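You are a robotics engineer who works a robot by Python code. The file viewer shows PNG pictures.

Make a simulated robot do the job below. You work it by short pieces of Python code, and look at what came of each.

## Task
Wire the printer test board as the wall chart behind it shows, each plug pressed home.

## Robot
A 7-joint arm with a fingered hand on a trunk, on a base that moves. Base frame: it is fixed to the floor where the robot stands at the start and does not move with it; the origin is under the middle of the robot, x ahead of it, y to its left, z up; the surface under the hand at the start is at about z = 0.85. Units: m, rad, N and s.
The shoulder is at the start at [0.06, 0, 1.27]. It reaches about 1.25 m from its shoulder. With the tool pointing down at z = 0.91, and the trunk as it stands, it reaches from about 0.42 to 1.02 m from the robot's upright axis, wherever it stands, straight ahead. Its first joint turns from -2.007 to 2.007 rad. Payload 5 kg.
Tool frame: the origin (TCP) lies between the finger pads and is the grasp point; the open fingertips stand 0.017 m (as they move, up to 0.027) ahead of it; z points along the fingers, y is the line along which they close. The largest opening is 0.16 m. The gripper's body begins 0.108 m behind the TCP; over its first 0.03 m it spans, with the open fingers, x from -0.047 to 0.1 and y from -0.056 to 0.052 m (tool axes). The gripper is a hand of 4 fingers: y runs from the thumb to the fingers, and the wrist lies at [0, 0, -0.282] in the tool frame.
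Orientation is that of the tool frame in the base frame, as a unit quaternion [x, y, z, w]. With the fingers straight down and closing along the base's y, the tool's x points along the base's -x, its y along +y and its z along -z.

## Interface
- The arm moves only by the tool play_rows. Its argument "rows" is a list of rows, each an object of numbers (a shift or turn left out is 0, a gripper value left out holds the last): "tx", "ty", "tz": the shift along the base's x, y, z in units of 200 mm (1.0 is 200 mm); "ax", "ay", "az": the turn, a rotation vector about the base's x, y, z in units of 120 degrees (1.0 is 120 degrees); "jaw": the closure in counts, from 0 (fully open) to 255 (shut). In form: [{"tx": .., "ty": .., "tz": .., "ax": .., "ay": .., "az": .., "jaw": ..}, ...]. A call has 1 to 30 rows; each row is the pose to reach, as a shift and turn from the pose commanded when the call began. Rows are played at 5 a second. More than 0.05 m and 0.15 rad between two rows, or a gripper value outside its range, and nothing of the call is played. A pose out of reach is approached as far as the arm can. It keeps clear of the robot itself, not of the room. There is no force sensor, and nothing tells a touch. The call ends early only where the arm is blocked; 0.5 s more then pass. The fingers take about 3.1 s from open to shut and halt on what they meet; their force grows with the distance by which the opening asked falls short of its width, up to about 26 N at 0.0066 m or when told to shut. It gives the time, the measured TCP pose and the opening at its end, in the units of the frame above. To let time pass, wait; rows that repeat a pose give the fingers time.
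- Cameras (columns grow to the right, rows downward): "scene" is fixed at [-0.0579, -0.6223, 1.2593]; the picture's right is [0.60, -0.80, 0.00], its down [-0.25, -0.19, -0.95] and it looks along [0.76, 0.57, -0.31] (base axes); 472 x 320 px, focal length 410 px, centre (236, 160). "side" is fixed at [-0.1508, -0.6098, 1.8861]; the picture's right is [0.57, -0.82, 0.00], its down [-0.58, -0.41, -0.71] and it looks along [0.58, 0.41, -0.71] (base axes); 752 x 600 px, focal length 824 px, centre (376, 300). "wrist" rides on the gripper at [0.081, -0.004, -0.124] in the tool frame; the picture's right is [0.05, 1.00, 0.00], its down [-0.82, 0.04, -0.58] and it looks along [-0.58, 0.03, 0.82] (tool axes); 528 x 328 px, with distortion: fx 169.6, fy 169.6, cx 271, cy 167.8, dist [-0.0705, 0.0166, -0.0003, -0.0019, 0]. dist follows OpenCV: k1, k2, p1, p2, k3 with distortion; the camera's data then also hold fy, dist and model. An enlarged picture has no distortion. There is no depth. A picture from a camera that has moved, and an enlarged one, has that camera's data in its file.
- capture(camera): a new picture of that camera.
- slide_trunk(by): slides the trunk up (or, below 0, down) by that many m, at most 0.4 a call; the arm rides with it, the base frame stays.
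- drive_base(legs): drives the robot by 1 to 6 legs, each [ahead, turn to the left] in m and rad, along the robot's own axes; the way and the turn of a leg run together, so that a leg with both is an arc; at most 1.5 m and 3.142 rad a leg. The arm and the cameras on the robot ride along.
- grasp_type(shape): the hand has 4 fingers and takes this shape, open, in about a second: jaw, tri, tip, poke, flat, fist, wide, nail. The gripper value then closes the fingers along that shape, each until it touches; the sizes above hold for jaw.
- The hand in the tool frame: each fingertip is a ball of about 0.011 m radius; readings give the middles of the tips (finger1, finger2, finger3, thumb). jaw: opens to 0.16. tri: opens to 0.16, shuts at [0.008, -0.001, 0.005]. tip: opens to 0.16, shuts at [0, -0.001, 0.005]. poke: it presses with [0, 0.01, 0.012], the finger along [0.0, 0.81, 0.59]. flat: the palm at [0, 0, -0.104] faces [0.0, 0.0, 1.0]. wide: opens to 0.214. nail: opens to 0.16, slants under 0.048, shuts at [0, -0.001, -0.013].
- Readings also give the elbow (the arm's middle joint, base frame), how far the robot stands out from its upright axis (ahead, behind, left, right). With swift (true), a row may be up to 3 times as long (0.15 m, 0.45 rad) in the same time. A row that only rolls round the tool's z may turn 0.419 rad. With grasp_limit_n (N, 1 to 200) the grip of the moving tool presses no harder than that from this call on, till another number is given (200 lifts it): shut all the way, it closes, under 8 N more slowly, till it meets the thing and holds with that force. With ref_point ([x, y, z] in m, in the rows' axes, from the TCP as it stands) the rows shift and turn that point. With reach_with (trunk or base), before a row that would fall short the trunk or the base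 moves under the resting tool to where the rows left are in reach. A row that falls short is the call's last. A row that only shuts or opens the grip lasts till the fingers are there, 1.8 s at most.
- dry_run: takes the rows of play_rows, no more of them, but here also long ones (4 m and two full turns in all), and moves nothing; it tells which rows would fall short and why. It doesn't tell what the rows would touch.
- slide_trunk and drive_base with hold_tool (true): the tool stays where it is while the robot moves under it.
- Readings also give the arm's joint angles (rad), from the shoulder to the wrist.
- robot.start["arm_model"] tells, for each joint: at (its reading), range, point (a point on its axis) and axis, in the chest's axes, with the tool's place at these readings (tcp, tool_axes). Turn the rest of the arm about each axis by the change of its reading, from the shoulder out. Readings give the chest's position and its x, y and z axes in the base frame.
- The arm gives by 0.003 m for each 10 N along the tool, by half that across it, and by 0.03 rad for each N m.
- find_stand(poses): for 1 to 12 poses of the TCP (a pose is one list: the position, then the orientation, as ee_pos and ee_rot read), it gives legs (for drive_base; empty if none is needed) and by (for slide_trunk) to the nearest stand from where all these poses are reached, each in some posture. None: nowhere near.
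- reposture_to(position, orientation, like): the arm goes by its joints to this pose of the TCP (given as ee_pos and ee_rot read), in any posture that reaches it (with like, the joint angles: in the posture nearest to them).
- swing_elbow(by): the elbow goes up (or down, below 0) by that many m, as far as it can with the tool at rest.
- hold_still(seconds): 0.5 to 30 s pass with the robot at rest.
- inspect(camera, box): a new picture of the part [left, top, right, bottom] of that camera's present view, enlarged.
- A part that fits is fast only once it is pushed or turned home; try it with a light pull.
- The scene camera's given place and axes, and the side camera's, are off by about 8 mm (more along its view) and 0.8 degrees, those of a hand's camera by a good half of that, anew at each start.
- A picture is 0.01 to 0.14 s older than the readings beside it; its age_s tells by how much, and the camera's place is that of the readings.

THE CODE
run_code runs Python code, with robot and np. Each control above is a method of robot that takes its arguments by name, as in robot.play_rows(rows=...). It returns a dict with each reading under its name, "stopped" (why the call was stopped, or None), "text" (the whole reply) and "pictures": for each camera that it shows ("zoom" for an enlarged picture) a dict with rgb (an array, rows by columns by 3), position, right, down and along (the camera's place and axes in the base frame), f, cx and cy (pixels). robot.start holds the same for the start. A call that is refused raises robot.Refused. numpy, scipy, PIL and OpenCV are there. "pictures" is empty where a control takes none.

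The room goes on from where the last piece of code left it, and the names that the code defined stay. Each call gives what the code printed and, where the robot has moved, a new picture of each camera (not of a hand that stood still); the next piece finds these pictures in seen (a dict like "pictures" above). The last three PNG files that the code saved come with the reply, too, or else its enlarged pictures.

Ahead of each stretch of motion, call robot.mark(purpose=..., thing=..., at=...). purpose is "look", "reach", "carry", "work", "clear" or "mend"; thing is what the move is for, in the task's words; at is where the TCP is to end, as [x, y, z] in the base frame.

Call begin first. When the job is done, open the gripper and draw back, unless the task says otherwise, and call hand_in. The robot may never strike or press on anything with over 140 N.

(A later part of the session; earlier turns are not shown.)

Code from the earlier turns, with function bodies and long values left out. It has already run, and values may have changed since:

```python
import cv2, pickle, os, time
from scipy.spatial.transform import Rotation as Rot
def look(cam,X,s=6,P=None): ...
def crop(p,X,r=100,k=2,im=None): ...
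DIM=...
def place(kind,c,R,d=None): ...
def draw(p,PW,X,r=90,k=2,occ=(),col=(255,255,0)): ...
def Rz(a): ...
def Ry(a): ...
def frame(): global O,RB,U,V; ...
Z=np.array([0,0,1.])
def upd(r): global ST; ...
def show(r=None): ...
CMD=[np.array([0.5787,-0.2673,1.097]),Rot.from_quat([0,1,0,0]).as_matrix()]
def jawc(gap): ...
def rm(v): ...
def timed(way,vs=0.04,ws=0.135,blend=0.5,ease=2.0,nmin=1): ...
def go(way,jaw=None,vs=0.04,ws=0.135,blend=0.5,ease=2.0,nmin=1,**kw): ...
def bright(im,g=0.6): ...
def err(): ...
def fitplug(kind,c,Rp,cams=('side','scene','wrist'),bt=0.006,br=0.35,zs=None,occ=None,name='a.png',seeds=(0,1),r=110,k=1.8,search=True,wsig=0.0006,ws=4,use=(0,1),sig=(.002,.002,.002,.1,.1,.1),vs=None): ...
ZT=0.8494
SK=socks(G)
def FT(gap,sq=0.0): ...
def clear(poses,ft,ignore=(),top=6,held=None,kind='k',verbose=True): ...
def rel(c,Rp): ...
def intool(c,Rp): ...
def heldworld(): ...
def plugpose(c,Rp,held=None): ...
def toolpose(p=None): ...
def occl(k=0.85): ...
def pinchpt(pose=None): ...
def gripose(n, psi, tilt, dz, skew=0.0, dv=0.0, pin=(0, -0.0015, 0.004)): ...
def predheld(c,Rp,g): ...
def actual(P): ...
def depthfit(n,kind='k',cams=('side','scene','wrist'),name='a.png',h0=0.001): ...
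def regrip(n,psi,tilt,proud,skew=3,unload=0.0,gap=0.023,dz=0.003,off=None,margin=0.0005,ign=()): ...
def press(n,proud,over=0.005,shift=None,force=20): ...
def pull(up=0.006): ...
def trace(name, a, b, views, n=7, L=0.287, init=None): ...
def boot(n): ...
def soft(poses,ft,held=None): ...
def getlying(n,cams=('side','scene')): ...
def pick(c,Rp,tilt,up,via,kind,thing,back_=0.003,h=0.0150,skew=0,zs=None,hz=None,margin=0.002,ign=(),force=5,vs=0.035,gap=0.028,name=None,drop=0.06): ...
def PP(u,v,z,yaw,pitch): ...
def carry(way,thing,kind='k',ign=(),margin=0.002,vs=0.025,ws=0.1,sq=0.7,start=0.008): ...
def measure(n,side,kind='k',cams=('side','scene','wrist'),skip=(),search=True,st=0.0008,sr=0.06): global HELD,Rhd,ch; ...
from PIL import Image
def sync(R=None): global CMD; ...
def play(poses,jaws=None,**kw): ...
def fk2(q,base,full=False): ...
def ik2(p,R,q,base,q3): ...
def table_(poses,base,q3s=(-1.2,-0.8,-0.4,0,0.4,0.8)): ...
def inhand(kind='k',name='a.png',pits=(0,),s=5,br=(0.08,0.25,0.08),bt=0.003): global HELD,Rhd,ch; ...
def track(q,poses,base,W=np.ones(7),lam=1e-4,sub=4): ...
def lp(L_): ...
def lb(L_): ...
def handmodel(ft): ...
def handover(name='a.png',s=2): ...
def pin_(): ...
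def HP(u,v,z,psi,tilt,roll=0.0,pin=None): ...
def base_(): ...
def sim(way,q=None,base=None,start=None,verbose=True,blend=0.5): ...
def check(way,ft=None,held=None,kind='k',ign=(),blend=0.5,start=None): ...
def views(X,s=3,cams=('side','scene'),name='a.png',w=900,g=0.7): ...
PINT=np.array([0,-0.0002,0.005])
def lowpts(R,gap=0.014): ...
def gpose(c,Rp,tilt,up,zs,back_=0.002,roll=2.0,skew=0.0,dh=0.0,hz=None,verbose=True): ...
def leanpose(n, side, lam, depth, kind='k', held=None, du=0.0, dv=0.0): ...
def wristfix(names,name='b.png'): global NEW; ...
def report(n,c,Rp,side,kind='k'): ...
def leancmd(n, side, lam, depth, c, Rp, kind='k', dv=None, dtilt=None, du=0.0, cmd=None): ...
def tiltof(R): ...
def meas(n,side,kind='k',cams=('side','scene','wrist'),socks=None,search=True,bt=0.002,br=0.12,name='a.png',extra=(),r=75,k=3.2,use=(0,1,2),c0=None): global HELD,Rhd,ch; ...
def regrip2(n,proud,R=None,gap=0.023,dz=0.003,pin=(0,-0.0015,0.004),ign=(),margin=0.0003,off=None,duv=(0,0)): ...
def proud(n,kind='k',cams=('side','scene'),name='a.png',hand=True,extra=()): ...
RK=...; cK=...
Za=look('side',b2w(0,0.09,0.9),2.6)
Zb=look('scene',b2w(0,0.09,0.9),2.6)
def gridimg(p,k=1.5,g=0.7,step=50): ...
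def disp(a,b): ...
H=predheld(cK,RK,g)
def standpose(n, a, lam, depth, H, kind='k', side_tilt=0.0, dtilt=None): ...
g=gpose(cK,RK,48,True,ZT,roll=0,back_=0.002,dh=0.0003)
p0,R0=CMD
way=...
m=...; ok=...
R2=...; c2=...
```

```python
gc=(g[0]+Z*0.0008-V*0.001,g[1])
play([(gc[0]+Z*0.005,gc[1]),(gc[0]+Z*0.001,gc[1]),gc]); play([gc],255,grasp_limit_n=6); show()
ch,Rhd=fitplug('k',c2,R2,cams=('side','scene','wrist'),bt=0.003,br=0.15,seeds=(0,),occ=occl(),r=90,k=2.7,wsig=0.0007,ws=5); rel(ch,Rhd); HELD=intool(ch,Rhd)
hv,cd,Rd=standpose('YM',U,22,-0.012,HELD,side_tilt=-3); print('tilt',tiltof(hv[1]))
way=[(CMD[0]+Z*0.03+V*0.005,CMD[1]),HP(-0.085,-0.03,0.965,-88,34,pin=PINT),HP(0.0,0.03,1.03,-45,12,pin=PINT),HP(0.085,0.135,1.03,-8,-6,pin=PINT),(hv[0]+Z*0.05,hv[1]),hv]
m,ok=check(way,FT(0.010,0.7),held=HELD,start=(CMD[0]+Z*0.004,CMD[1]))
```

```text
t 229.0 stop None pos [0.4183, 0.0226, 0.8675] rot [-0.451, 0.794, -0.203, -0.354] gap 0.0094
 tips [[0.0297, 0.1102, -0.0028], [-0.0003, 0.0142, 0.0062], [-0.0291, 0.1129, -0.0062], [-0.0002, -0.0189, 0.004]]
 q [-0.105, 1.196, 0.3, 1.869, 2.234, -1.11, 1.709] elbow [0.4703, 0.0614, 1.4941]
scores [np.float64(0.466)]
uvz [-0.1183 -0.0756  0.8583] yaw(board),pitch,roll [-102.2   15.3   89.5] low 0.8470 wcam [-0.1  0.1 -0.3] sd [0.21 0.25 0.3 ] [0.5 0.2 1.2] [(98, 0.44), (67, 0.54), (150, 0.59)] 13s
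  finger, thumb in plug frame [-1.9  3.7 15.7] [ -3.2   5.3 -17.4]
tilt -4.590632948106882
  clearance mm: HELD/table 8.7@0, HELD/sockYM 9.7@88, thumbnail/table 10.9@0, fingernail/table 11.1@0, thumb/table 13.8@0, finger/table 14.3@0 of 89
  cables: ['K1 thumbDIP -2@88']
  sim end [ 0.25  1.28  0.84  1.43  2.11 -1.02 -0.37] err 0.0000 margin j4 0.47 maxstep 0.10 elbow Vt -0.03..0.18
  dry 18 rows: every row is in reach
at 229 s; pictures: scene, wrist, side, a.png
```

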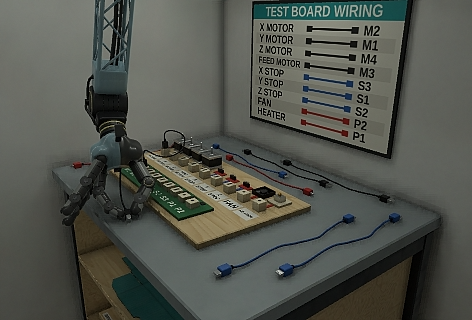

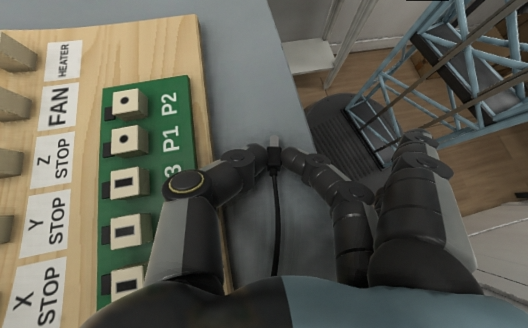

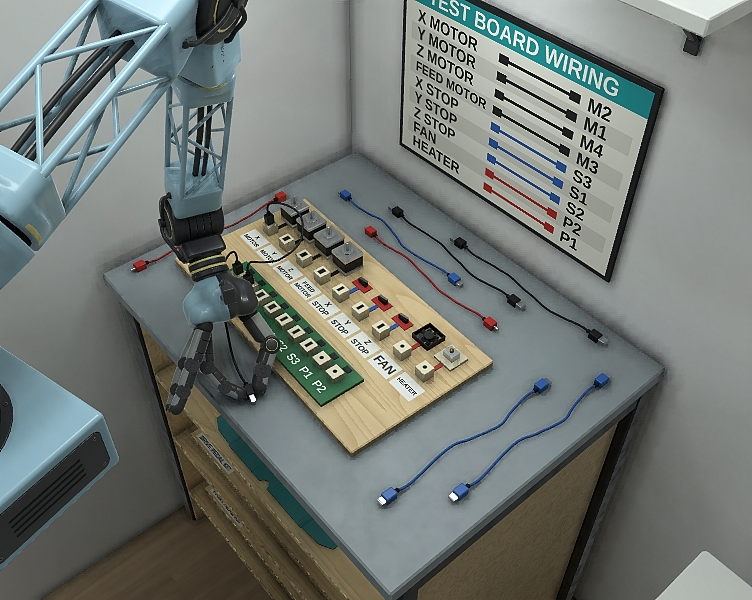

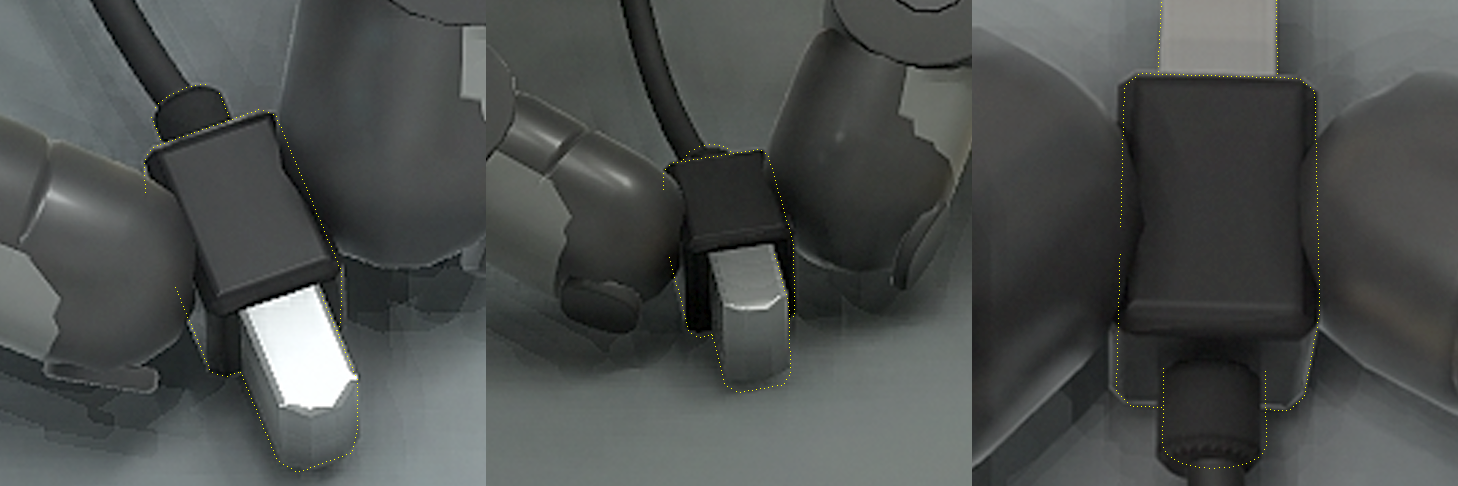

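```python
HELD=intool(ch,Rhd@Rz(np.radians(4))); print('thetap',np.degrees(np.arcsin(HELD[1][2,0])))
hv,cd,Rd=standpose('YM',U,22,-0.013,HELD,side_tilt=-2); print('tilt',tiltof(hv[1]))
way=[(CMD[0]+Z*0.03+V*0.005,CMD[1]),HP(-0.085,-0.03,0.965,-88,34,pin=PINT),HP(0.0,0.03,1.03,-45,12,pin=PINT),HP(0.08,0.135,1.03,-8,-6,pin=PINT),(hv[0]+Z*0.05-U*0.012,hv[1]),hv]
m,ok=check(way,FT(0.010,0.7),held=HELD,start=(CMD[0]+Z*0.004,CMD[1])); assert ok and m>0.004
robot.mark(purpose='carry',thing='black lead, plug for Y MOTOR',at=hv[0].tolist())
go(way,255,vs=0.025,ws=0.09,ease=2.5,grasp_limit_n=8); show(); err()
views(SK['YM']+Z*0.03-U*0.04,3.5,cams=('side','scene'),w=900)
```

```text
thetap 59.322284996982994
tilt -8.612493492547776
  clearance mm: HELD/table 10.1@0, HELD/sockYM 10.8@88, thumbnail/table 10.9@0, fingernail/table 11.1@0, thumb/table 13.8@0, finger/table 14.3@0 of 89
  cables: ['K1 thumbmid -1@88']
  sim end [ 0.27  1.32  0.87  1.38  2.17 -1.08 -0.44] err 0.0000 margin j4 0.47 maxstep 0.10 elbow Vt -0.03..0.18
  dry 18 rows: every row is in reach
t 235.5 stop None pos [0.7122, 0.1827, 0.9264] rot [0.984, -0.163, -0.078, 0.009] gap 0.007
 tips [[0.0306, 0.1031, 0.0001], [-0.0003, 0.0151, 0.0066], [-0.0302, 0.1031, 0.0001], [0.0007, -0.0181, 0.0045]]
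 q [0.269, 1.319, 0.88, 1.377, 2.166, -1.079, -0.442] elbow [0.4764, -0.0975, 1.4446]
 cam-derived - cmd (mm, board axes) [-0.22  0.12 -1.61] deg [-0.03 -0.01  0.03]  ee-cmd [ 1.26 -0.01 -1.65] [ 0.17  0.03 -0.14]
at 236 s; pictures: scene, wrist, side, a.png
```

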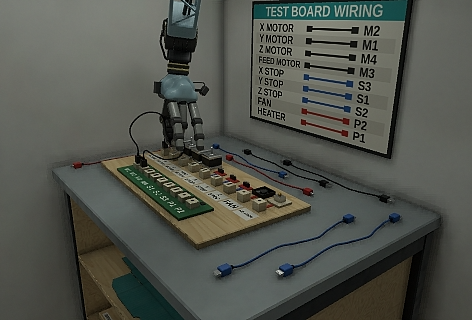

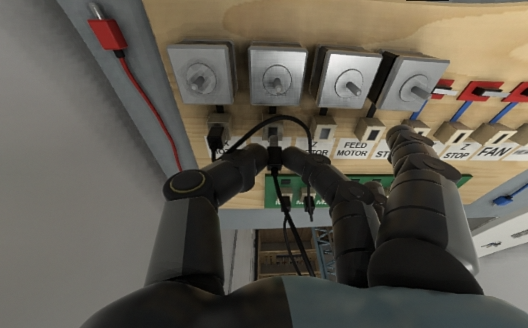

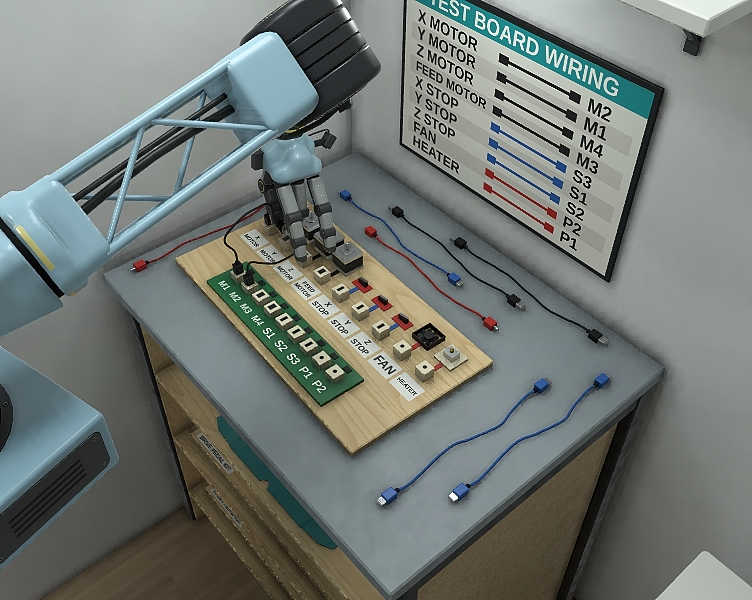

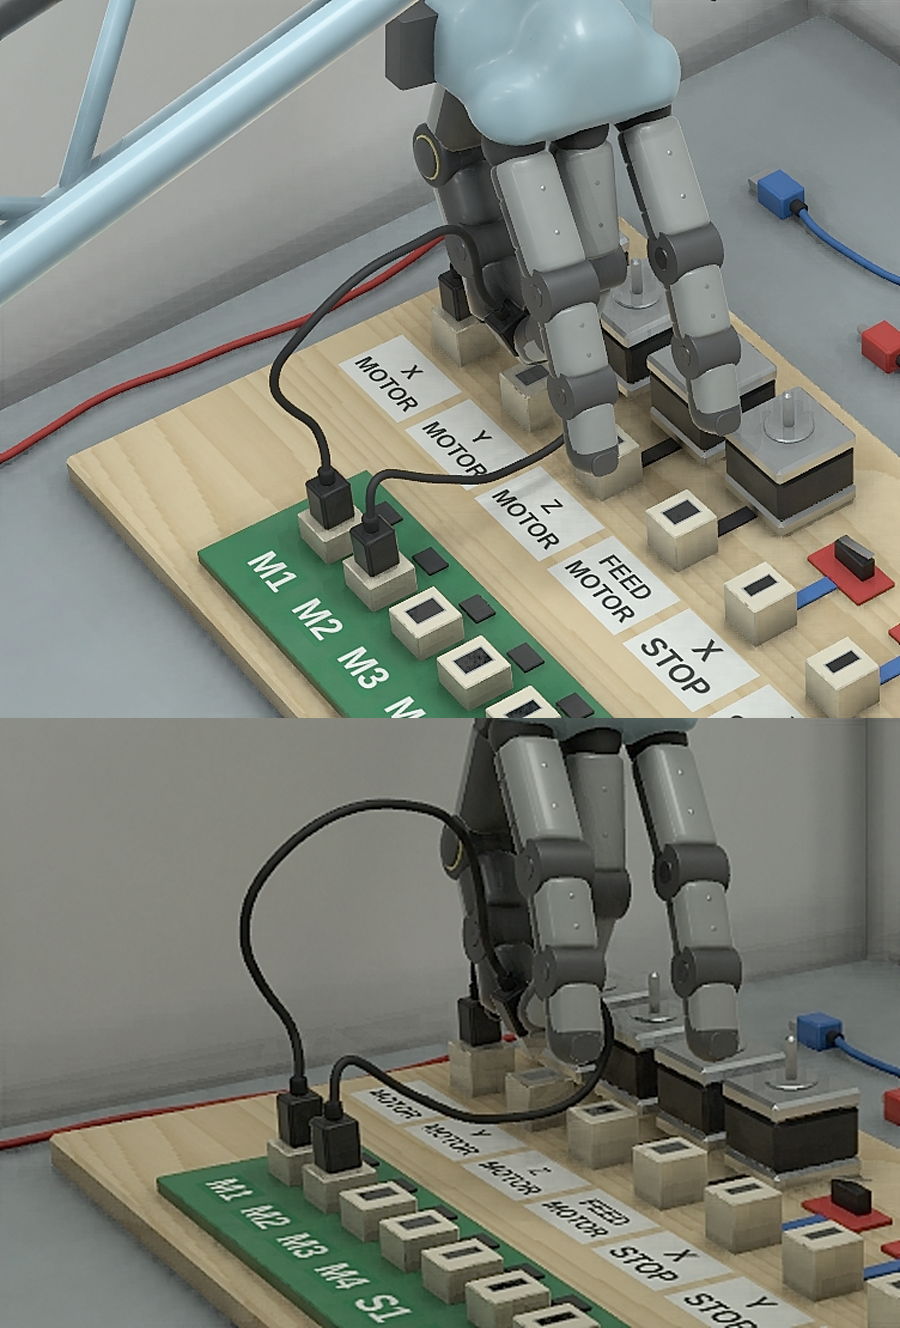

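```python
def topM(Rp,R=None):
    R=CMD[1] if R is None else R; yk=np.argmax(abs(Rp.T@R[:,1])[1:])+1; k=3-yk   # k: plug axis across the pinch axis
    return k
def Fplug(Rp,a):
    k=topM(Rp); t=Rp[:,k]*np.sign(Rp[:,k]@a); return np.c_[Rp[:,0],t,np.cross(Rp[:,0],t)],k
def F0(a): a=np.array(a,float); return np.c_[-Z,a,np.cross(-Z,a)]
def angles(Rp,a):
    F,k=Fplug(Rp,a); e=Rot.from_matrix(F0(a).T@F).as_euler('YXZ',degrees=True); return e  # side tilt, twist, lean
def report(n,c,Rp,a,kind='k'):
    tip=c+Rp[:,0]*(0.010+DIM[kind][3]); d=(tip-SK[n])@RB*1e3; e=angles(Rp,a)
    print('  tip - slot (u,v,z) mm',d.round(2),'side tilt %.1f twist %.1f lean %.1f'%tuple(e),'hand tilt %.1f'%tiltof(CMD[1]))
SL2={'k':{2:(0.009,0.0082),1:(0.013,0.0118)},'b':{2:(0.0055,0.0047),1:(0.013,0.0116)},'r':{2:(0.0065,0.0055),1:(0.0065,0.0055)}}
def leancmd(n,a,lam,depth,c,Rp,kind='k',dv=None,dtilt=None,stilt=0.0,cmd=None,dw=0.0):
    cmd=cmd or CMD; a=np.array(a,float); F,k=Fplug(Rp,a); w,t=SL2[kind][k]; e=angles(Rp,a)
    if dv is None: dv=(w/2-t/2*np.cos(np.radians(lam)))*min(1,lam/8)
    Fd=F0(a)@Ry(np.radians(stilt))@Rz(np.radians(lam)); D=Fd@F.T
    cd=SK[n]-Z*depth+a*dv+F0(a)[:,2]*dw-Fd[:,0]*(0.010+DIM[kind][3])
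    pp=pinchpt(cmd); off=pp-pinchpt(toolpose()); pn=cd+D@(pp-off-c)+off; R=D@cmd[1]
    if dtilt is not None: R=rm(Fd[:,2]*np.radians(dtilt+(e[2]-lam)))@R     # dtilt>0: the hand swings toward the tail side
    return pn-R@cmd[1].T@(pp-cmd[0]),R
ch,Rhd=heldworld(); report('YM',ch,Rhd,U)
ax_=np.cross(Z,U); pn=pinchpt(toolpose()); D=rm(-ax_*np.radians(8)); 
meas('YM',U,socks=['ZM','FM'],bt=0.003,br=0.25,c0=(pn+D@(ch-pn),D@Rhd),r=90,k=2.7)
```

```text
tip - slot (u,v,z) mm [-0.21  0.1  11.39] side tilt -2.0 twist -0.0 lean 22.0 hand tilt -8.6
  wrist fix [1.01 0.01 0.67] [-0.02  0.05 -0.15] res mm {'ZM': 0.03, 'FM': 0.03}
scores [np.float64(0.417)]
uvz [0.1086 0.1672 0.9174] yaw(board),pitch,roll [ 1.6 62.3 90.9] low 0.8951 wcam [-0. -0. -0.] sd [0.1  0.1  0.12] [0.5 0.1 0.5] [(59, 0.41), (44, 0.45), (201, 0.57)] 9s
  tip - slot (u,v,z) mm [ 2.04 -0.21 12.2 ] side tilt 0.4 twist -0.8 lean 27.7 hand tilt -8.6
  finger, thumb in plug frame [-1.7  3.1 16.4] [ -0.8   5.2 -16.8]
at 236 s; pictures: a.png
```

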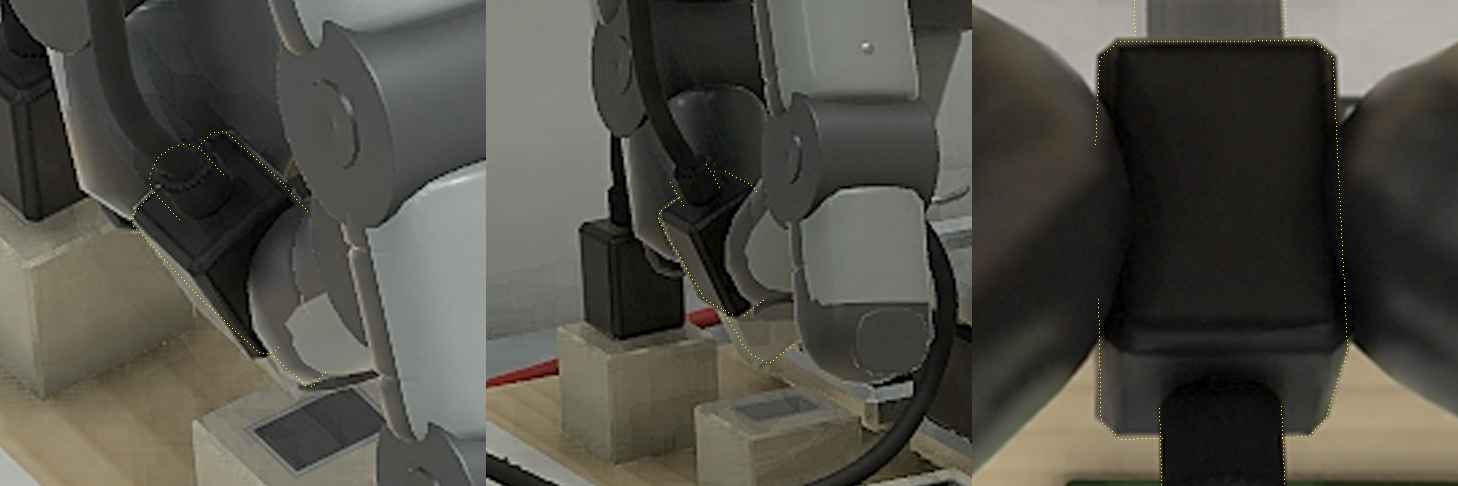

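```python
A=[leancmd('YM',U,22,d,ch,Rhd,dv=dv,stilt=-4.5) for d,dv in ((-0.005,-0.0002),(-0.002,0.0),(0.001,0.0004),(0.0027,0.0007))]
print(tiltof(A[-1][1]),A[-1][1][2,1])
ps=timed([tuple(CMD),A[0]],0.003,0.045,ease=1)+A[1:]
m=clear([actual(P_) for P_ in ps],np.array(ST['fingertips']),ignore=[('HELD','sockYM')],held=HELD); assert m>0.0005
robot.mark(purpose='work',thing='black plug into Y MOTOR',at=A[-1][0].tolist())
play(ps); show()
meas('YM',U,socks=['ZM','FM'],bt=0.002,br=0.15,r=90,k=2.7)
```

```text
-14.00643324311392 0.1348903047404294
  clearance mm: thumbmid/plugXM 3.4@6, thumb/plugXM 3.9@6, thumbDIP/plugXM 4.1@6, thumb/sockYM 8.4@6, fingernail/sockYM 8.6@6, idle/motorFM 9.4@6 of 7
t 237.4 stop None pos [0.7142, 0.184, 0.9148] rot [0.975, -0.174, -0.131, 0.044] gap 0.0074
 tips [[0.0301, 0.0952, 0.0043], [-0.0002, 0.0141, 0.0063], [-0.0302, 0.0959, 0.004], [0.0, -0.0176, 0.0041]]
 q [0.204, 1.389, 0.873, 1.215, 2.227, -1.239, -0.489] elbow [0.4869, -0.0649, 1.4133]
  wrist fix [-0.56 -0.5  -0.7 ] [0.1  0.04 0.02] res mm {'ZM': 0.02, 'FM': 0.02}
scores [np.float64(0.383)]
uvz [0.111  0.1695 0.9067] yaw(board),pitch,roll [-8.2 67.2 81.7] low 0.8839 wcam [ 0. -0. -0.] sd [0.11 0.1  0.13] [0.5 0.1 0.5] [(64, 0.39), (41, 0.27), (191, 0.51)] 8s
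  tip - slot (u,v,z) mm [2.7  0.59 0.71] side tilt -3.2 twist 0.6 lean 22.5 hand tilt -14.0
  finger, thumb in plug frame [-1.8  3.6 15. ] [ -1.    4.8 -16.7]
at 237 s; pictures: scene, wrist, side, a.png
```

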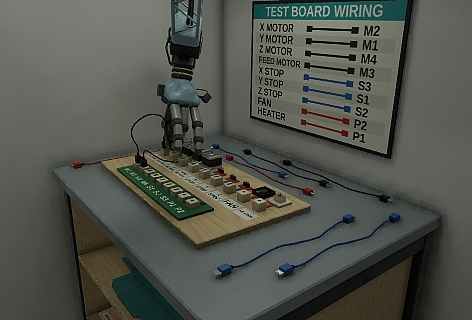

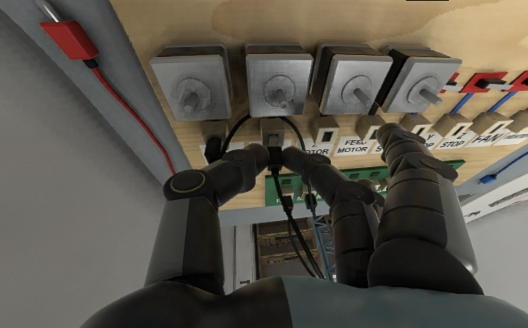

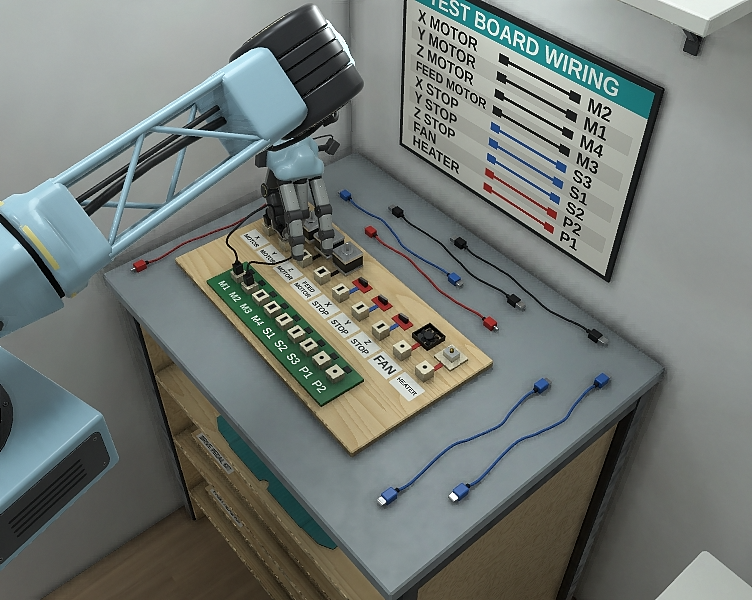

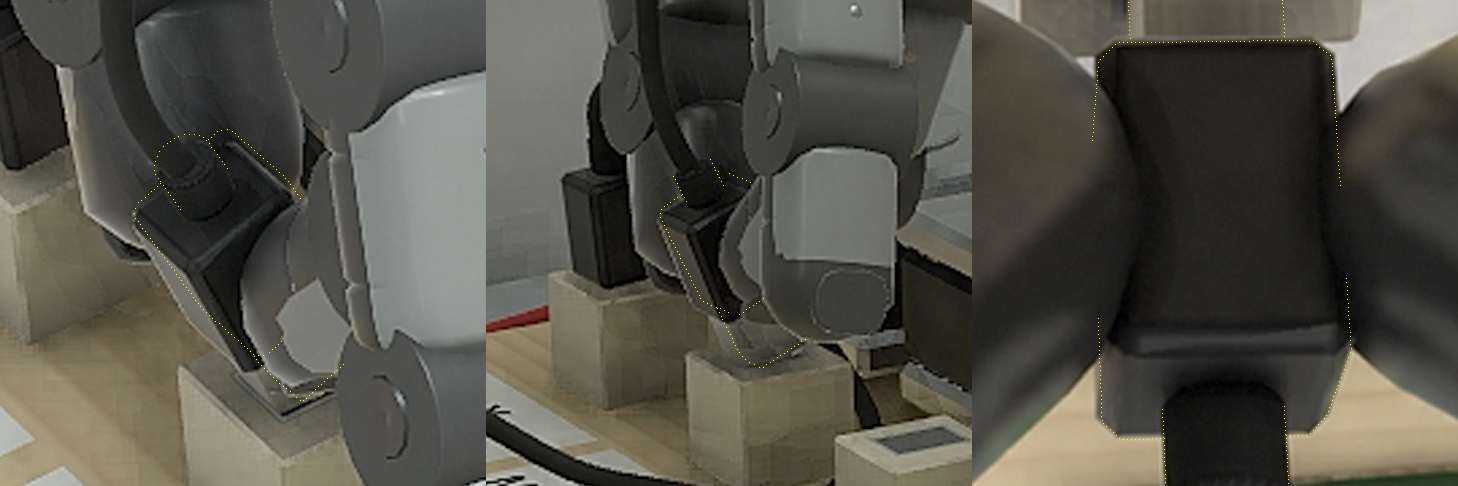

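```python
err()
W=look('wrist',SK['YM']+Z*0.008,5); PW=place('k',ch,Rhd)
im=bright(draw(W,PW,SK['YM']+Z*0.008,160,3,occl()),0.55)
S_=look('side',SK['YM']+Z*0.01+V*0.015,6); C_=look('scene',SK['YM']+Z*0.01+V*0.015,6)
Image.fromarray(np.hstack([im,np.vstack([cv2.resize(bright(crop(p,SK['YM']+Z*0.012+V*0.015,120,2)['rgb'],0.55),(480,480)) for p in (S_,C_)])])).save('a.png')
```

```text
cam-derived - cmd (mm, board axes) [ 1.27 -0.64  1.12] deg [ 0.24 -0.04 -0.13]  ee-cmd [ 1.33 -0.95  1.14] [ 0.2  -0.13 -0.29]
at 237 s; pictures: a.png
```

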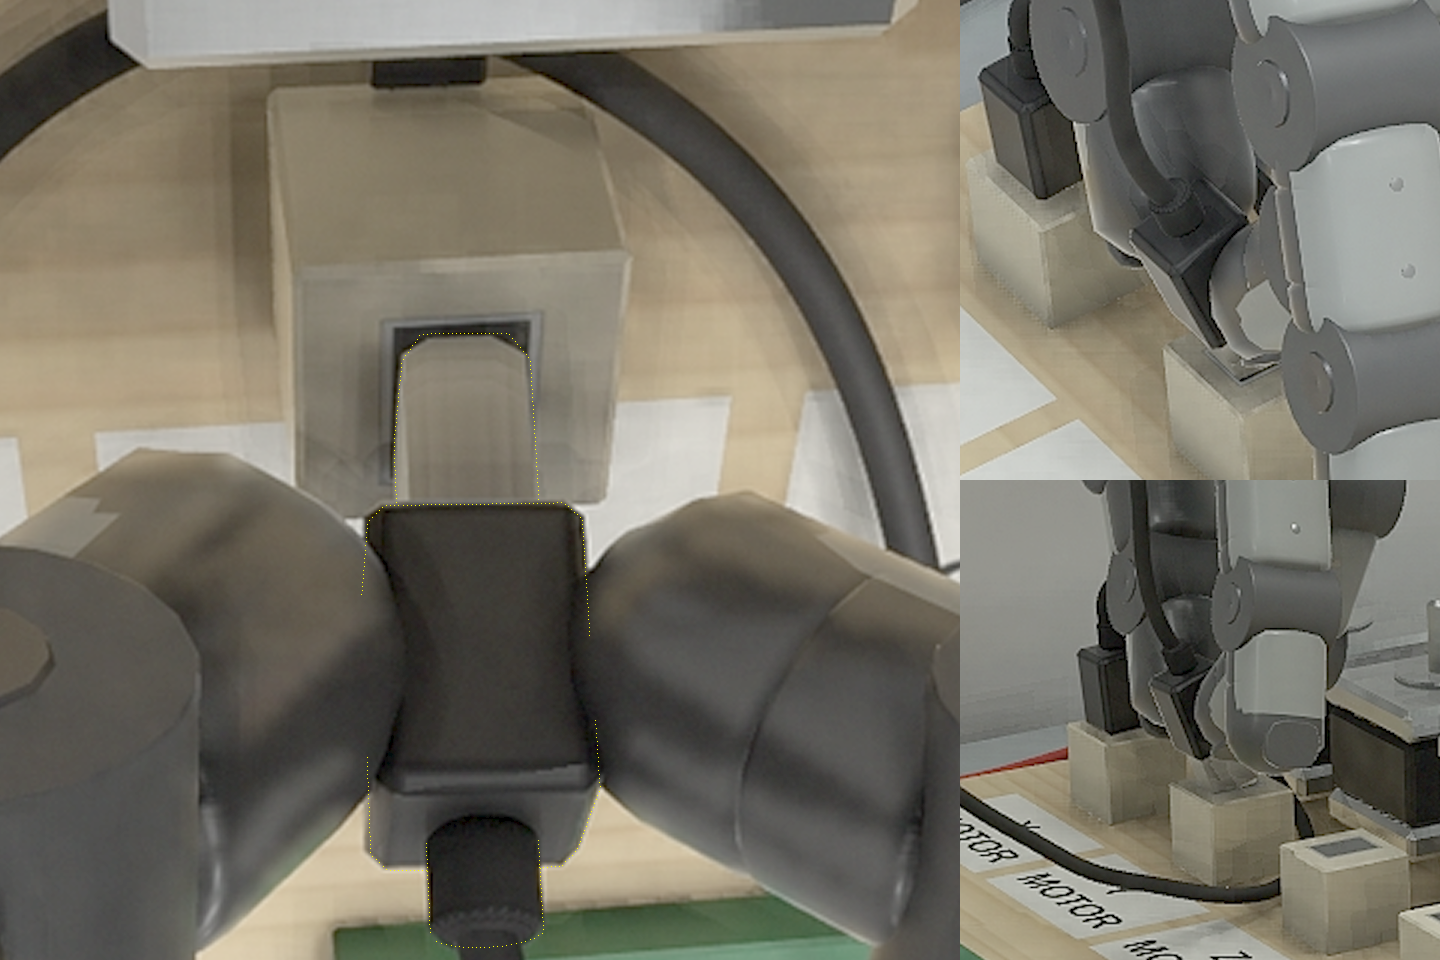

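```python
X_=SK['XM']+Z*0.03
T=[cv2.resize(bright(crop(look(c,X_,6),X_,r_,2)['rgb'],0.5),(480,480),interpolation=cv2.INTER_CUBIC) for c,r_ in (('side',110),('scene',90))]
W=look('wrist',X_,3.5); T.append(cv2.resize(bright(crop(W,X_,150,2)['rgb'],0.45),(480,480)))
Image.fromarray(np.hstack(T)).save('a.png')
n_,C_,R_=handmodel(ST['fingertips']); p,R=toolpose(); X=C_@R.T+p
for nm in ('thumb','thumbmid','thumbDIP'):
    I=[i for i,m in enumerate(n_) if m==nm]; print(nm,[((X[i]-SK['XM'])@RB*1e3).round(0).tolist() for i in I][:8])
```

```text
thumb [[-2.0, -37.0, 23.0], [0.0, -32.0, 29.0], [2.0, -26.0, 35.0], [4.0, -20.0, 42.0]]
thumbmid [[4.0, -20.0, 42.0], [7.0, -12.0, 49.0], [9.0, -4.0, 57.0], [12.0, 4.0, 65.0], [14.0, 11.0, 73.0]]
thumbDIP [[-7.0, -33.0, 46.0], [-9.0, -30.0, 36.0], [-10.0, -21.0, 31.0], [-9.0, -11.0, 34.0], [-6.0, -6.0, 43.0], [-4.0, -9.0, 52.0], [-3.0, -18.0, 57.0], [-5.0, -28.0, 55.0]]
at 237 s; pictures: a.png
```

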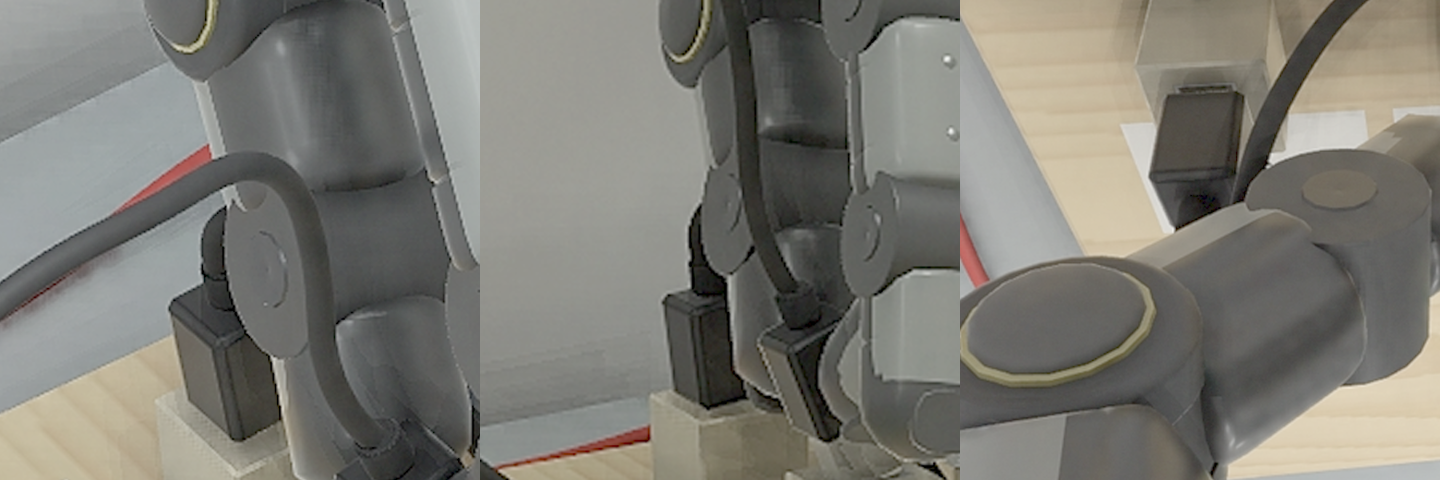

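```python
offs_=toolpose()[0]-CMD[0]; free=RB@np.array([-0.0001,0.0,-0.0014])
def fix(P_,k=1.0): return (P_[0]+(offs_-free)*k,P_[1])     # the arm will spring back once unloaded
A=[fix(leancmd('YM',U,23,d,ch,Rhd,dv=dv,stilt=s_),k) for d,dv,s_,k in ((-0.0008,0.0012,-0.5,0.8),(-0.0002,0.0005,2.0,1),(0.0015,0.0005,2.5,1),(0.0027,0.0006,2.5,1))]
print(tiltof(A[-1][1]),A[-1][1][2,1])
m=clear([(P_[0]+free,P_[1]) for P_ in A],FT(0.009,0.55),ignore=[('HELD','sockYM')],held=HELD)
assert m>-0.002
play(A,255,grasp_limit_n=5); show()
meas('YM',U,socks=['ZM','FM'],bt=0.002,br=0.15,r=90,k=2.7,name='b.png'); err()
W=look('wrist',SK['YM']+Z*0.008,5); Image.fromarray(bright(draw(W,place('k',ch,Rhd),SK['YM']+Z*0.008,160,2.5,occl()),0.55)).save('a.png')
```

```text
-13.81532328555711 0.03555325804454709
  clearance mm: idle/motorFM 4.4@3, thumbDIP/plugXM 7.2@0, fingernail/sockYM 7.9@3, thumbmid/plugXM 8.8@0, thumb/plugXM 9.3@0, thumb/sockYM 9.4@3 of 4
t 238.7 stop None pos [0.7131, 0.1831, 0.9135] rot [0.98, -0.162, -0.119, 0.0] gap 0.0074
 tips [[0.0298, 0.1096, -0.0034], [-0.0003, 0.015, 0.0065], [-0.0296, 0.1092, -0.003], [-0.0001, -0.0184, 0.0044]]
 q [0.271, 1.382, 0.902, 1.29, 2.217, -1.148, -0.518] elbow [0.4805, -0.0961, 1.4185]
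  wrist fix [-0.01  0.18 -0.19] [-0.02  0.04 -0.01] res mm {'ZM': 0.01, 'FM': 0.0}
scores [np.float64(0.441)]
uvz [0.1094 0.1668 0.9043] yaw(board),pitch,roll [ 4.5 63.1 94. ] low 0.8818 wcam [ 0. -0. -0.] sd [0.1  0.1  0.12] [0.5 0.1 0.4] [(58, 0.45), (51, 0.35), (209, 0.58)] 8s
  tip - slot (u,v,z) mm [ 2.6  -0.07 -1.1 ] side tilt 1.8 twist -1.0 lean 26.8 hand tilt -13.8
  finger, thumb in plug frame [-2.   3.3 16.1] [ -0.9   4.8 -17.3]
 cam-derived - cmd (mm, board axes) [ 0.37 -0.04  0.  ] deg [-0.08 -0.27  0.11]  ee-cmd [1.49 1.97 0.79] [-0.18 -0.33 -0.05]
at 239 s; pictures: scene, wrist, side, b.png, a.png
```

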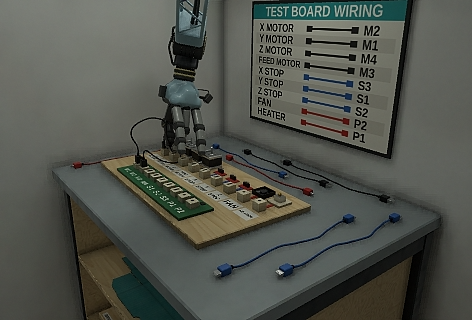

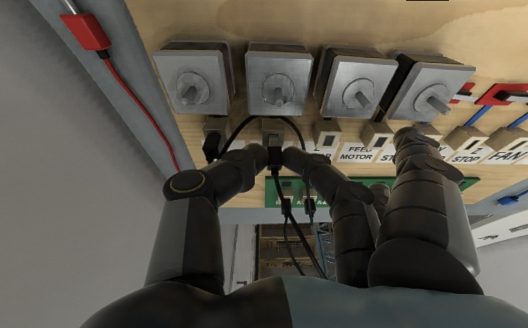

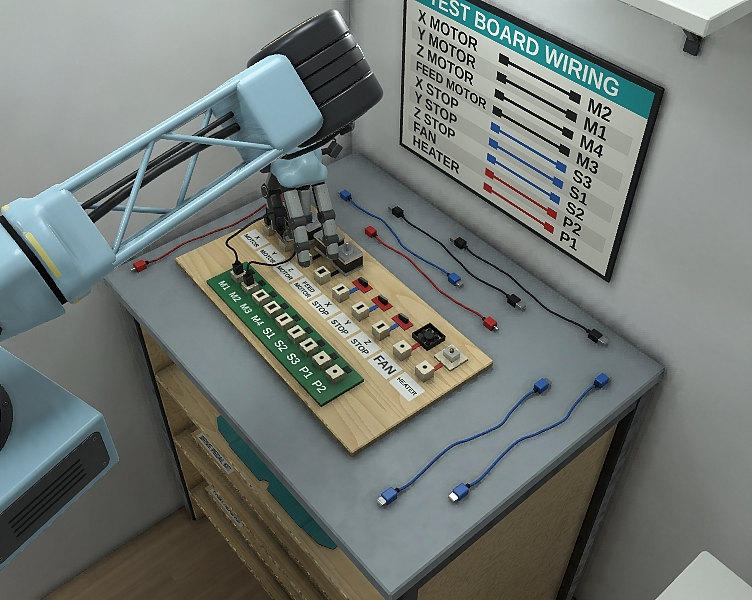

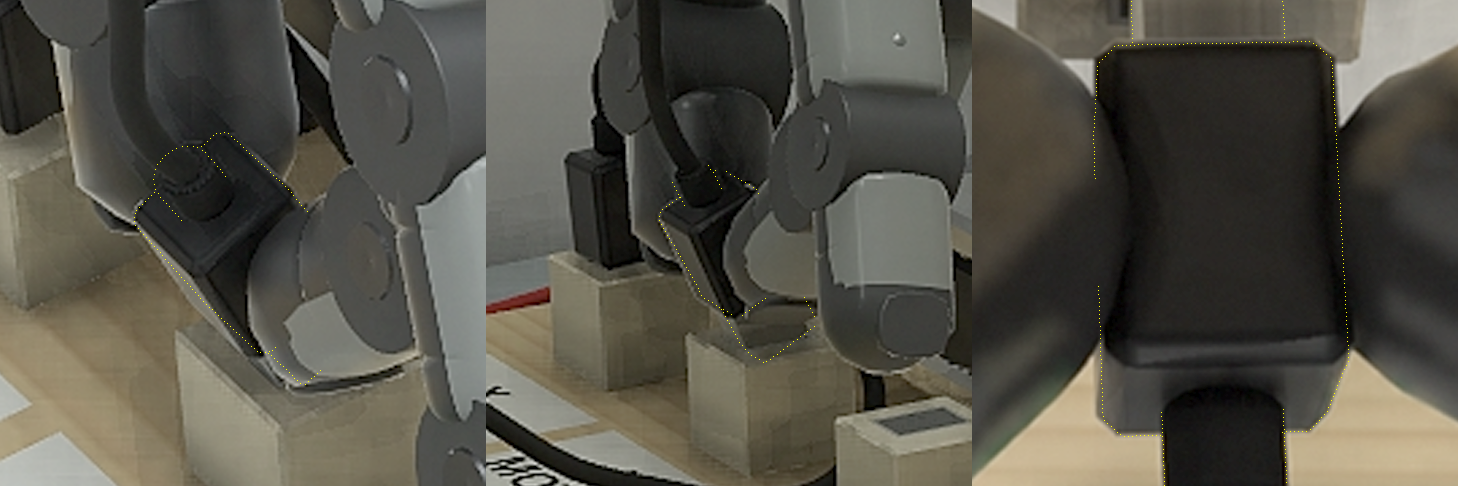

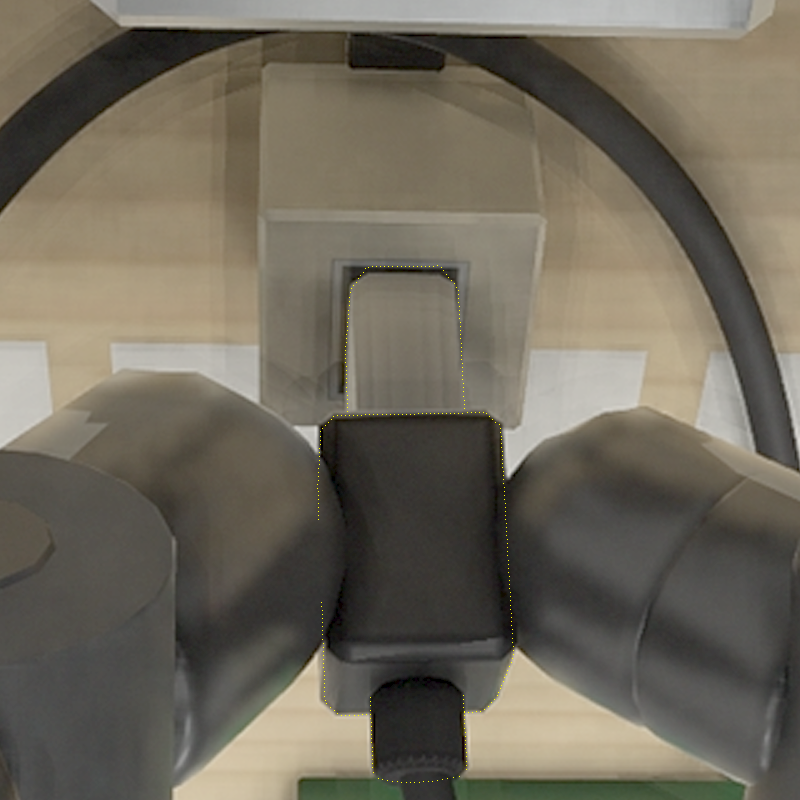

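```python
offs_=toolpose()[0]-CMD[0]
A=[fix(leancmd('YM',U,l,d,ch,Rhd,dv=dv,stilt=2.0),0.3) for l,d,dv in ((25.5,0.0014,0.0012),(23.5,0.0022,0.0003),(22.5,0.0032,0.0003))]
print(tiltof(A[-1][1])); m=clear([(P_[0]+offs_*0.7,P_[1]) for P_ in A],np.array(ST['fingertips']),ignore=[('HELD','sockYM')],held=HELD)
assert m>-0.002
play(A); show()
meas('YM',U,socks=['ZM','FM'],bt=0.002,br=0.15,r=90,k=2.7,name='b.png'); err()
W=look('wrist',SK['YM']+Z*0.008,5); Image.fromarray(bright(draw(W,place('k',ch,Rhd),SK['YM']+Z*0.008,160,2.5,occl()),0.55)).save('a.png')
```

```text
-18.190023733597464
  clearance mm: idle/motorFM 4.3@2, fingernail/sockYM 7.7@2, thumbDIP/plugXM 7.7@1, thumbmid/plugXM 8.6@2, thumb/plugXM 9.1@2, thumb/sockYM 9.5@2 of 3
t 239.8 stop None pos [0.7122, 0.182, 0.9125] rot [0.973, -0.165, -0.158, -0.01] gap 0.0074
 tips [[0.0311, 0.1082, -0.0027], [0.0009, 0.0126, 0.0061], [-0.0296, 0.1092, -0.003], [-0.0006, -0.0166, 0.0046]]
 q [0.271, 1.422, 0.925, 1.218, 2.269, -1.223, -0.571] elbow [0.4812, -0.0991, 1.3973]
  wrist fix [ 0.52 -1.25  0.56] [ 0.17 -0.05 -0.1 ] res mm {'ZM': 0.02, 'FM': 0.02}
scores [np.float64(0.395)]
uvz [0.1082 0.1653 0.9032] yaw(board),pitch,roll [ 12.8  61.6 102.9] low 0.8807 wcam [ 0. -0.  0.] sd [0.09 0.1  0.11] [0.5 0.1 0.5] [(55, 0.62), (48, 0.44), (168, 0.66)] 9s
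  tip - slot (u,v,z) mm [ 1.63  0.   -1.92] side tilt 6.1 twist -1.4 lean 27.7 hand tilt -18.2
  finger, thumb in plug frame [-2.1  4.4 12.7] [  0.    3.9 -16.4]
 cam-derived - cmd (mm, board axes) [-0.67 -0.89 -0.01] deg [ 0.36 -0.19  0.15]  ee-cmd [0.97 0.6  1.13] [ 0.11 -0.07  0.16]
at 240 s; pictures: scene, wrist, side, b.png, a.png
```

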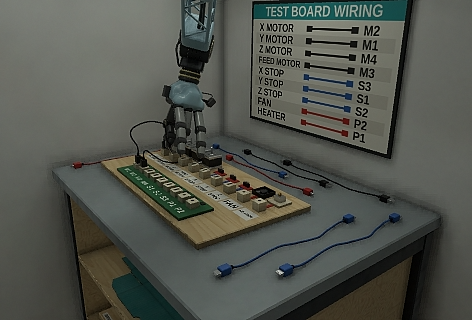

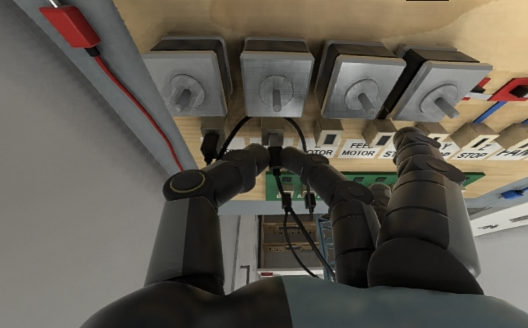

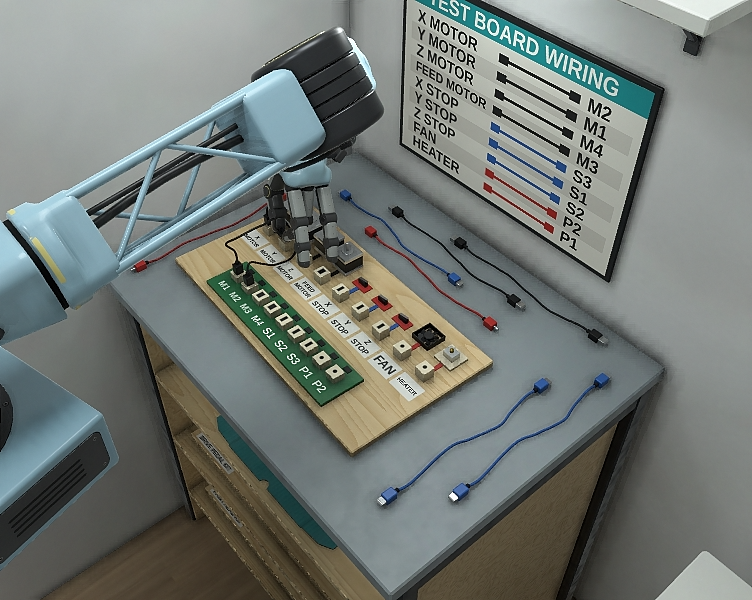

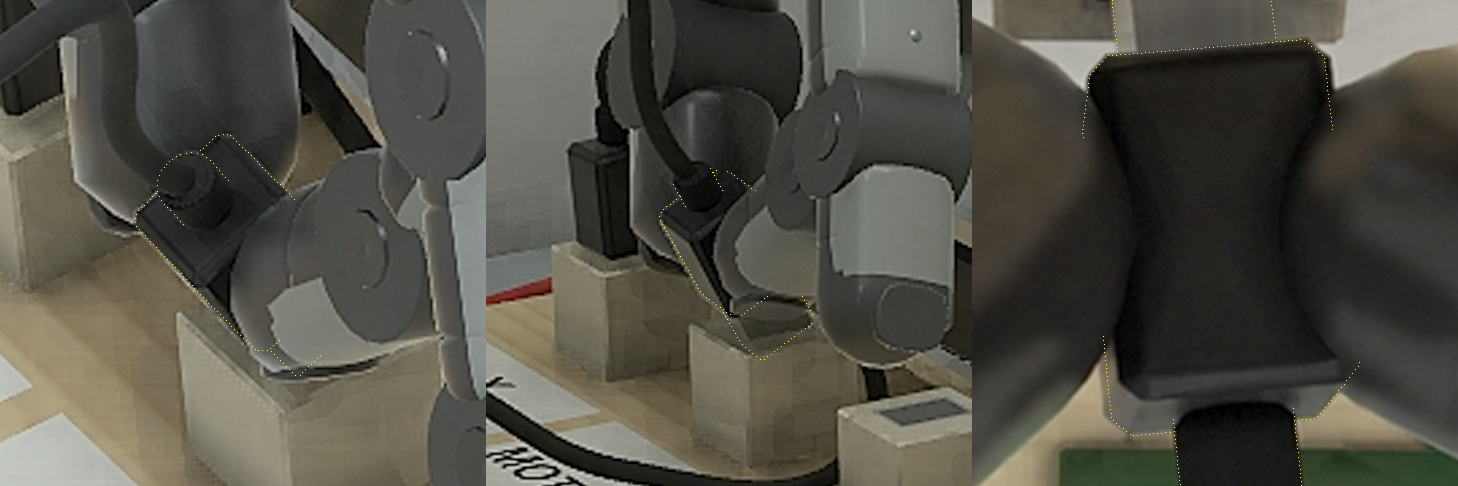

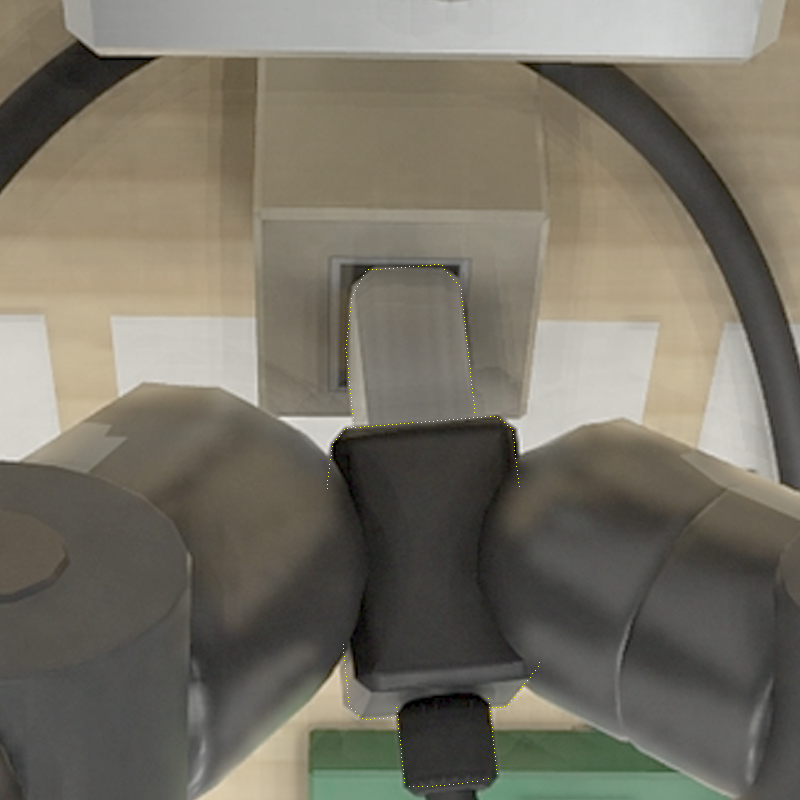

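```python
X_=SK['YM']+Z*0.02-V*0.02
T=[cv2.resize(bright(look(c,X_,6)['rgb'],0.55),None,fx=f,fy=f,interpolation=cv2.INTER_CUBIC) for c,f in (('side',1.6),('scene',1203/472))]
W=look('wrist',SK['YM']+Z*0.01-V*0.02,2.2); T.append(cv2.resize(bright(W['rgb'],0.5),None,fx=1203/528,fy=1203/528,interpolation=cv2.INTER_CUBIC))
Image.fromarray(T[0]).save('a.png'); Image.fromarray(T[1]).save('b.png'); Image.fromarray(T[2]).save('c.png'); print(ST['text'])
```

```text
clock: 239.8
ee_pos: [0.7122, 0.182, 0.9125]
ee_rot: [0.973, -0.165, -0.158, -0.01]
finger_gap: 0.0074
shape: tip
fingertips: [[0.0311, 0.1082, -0.0027], [0.0009, 0.0126, 0.0061], [-0.0296, 0.1092, -0.003], [-0.0006, -0.0166, 0.0046]]
joint angles: [0.271, 1.422, 0.925, 1.218, 2.269, -1.223, -0.571]
elbow: [0.4812, -0.0991, 1.3973]
joints allow a turn about the tool's z of: [3.84, -2.443]
trunk travel left (down, up): [-0.705, 0.285]
robot x, y, heading: [-0.0682, -0.0003, 0.005]
stands out: [0.932, 0.31, 0.35, 0.35]
chest position: [-0.0674, 0.0006, 1.3492]
chest axes: [[1.0, 0.0012, 0.0], [-0.0012, 1.0, -0.0001], [0.0, 0.0001, 1.0]]
at 240 s; pictures: a.png, b.png, c.png
```

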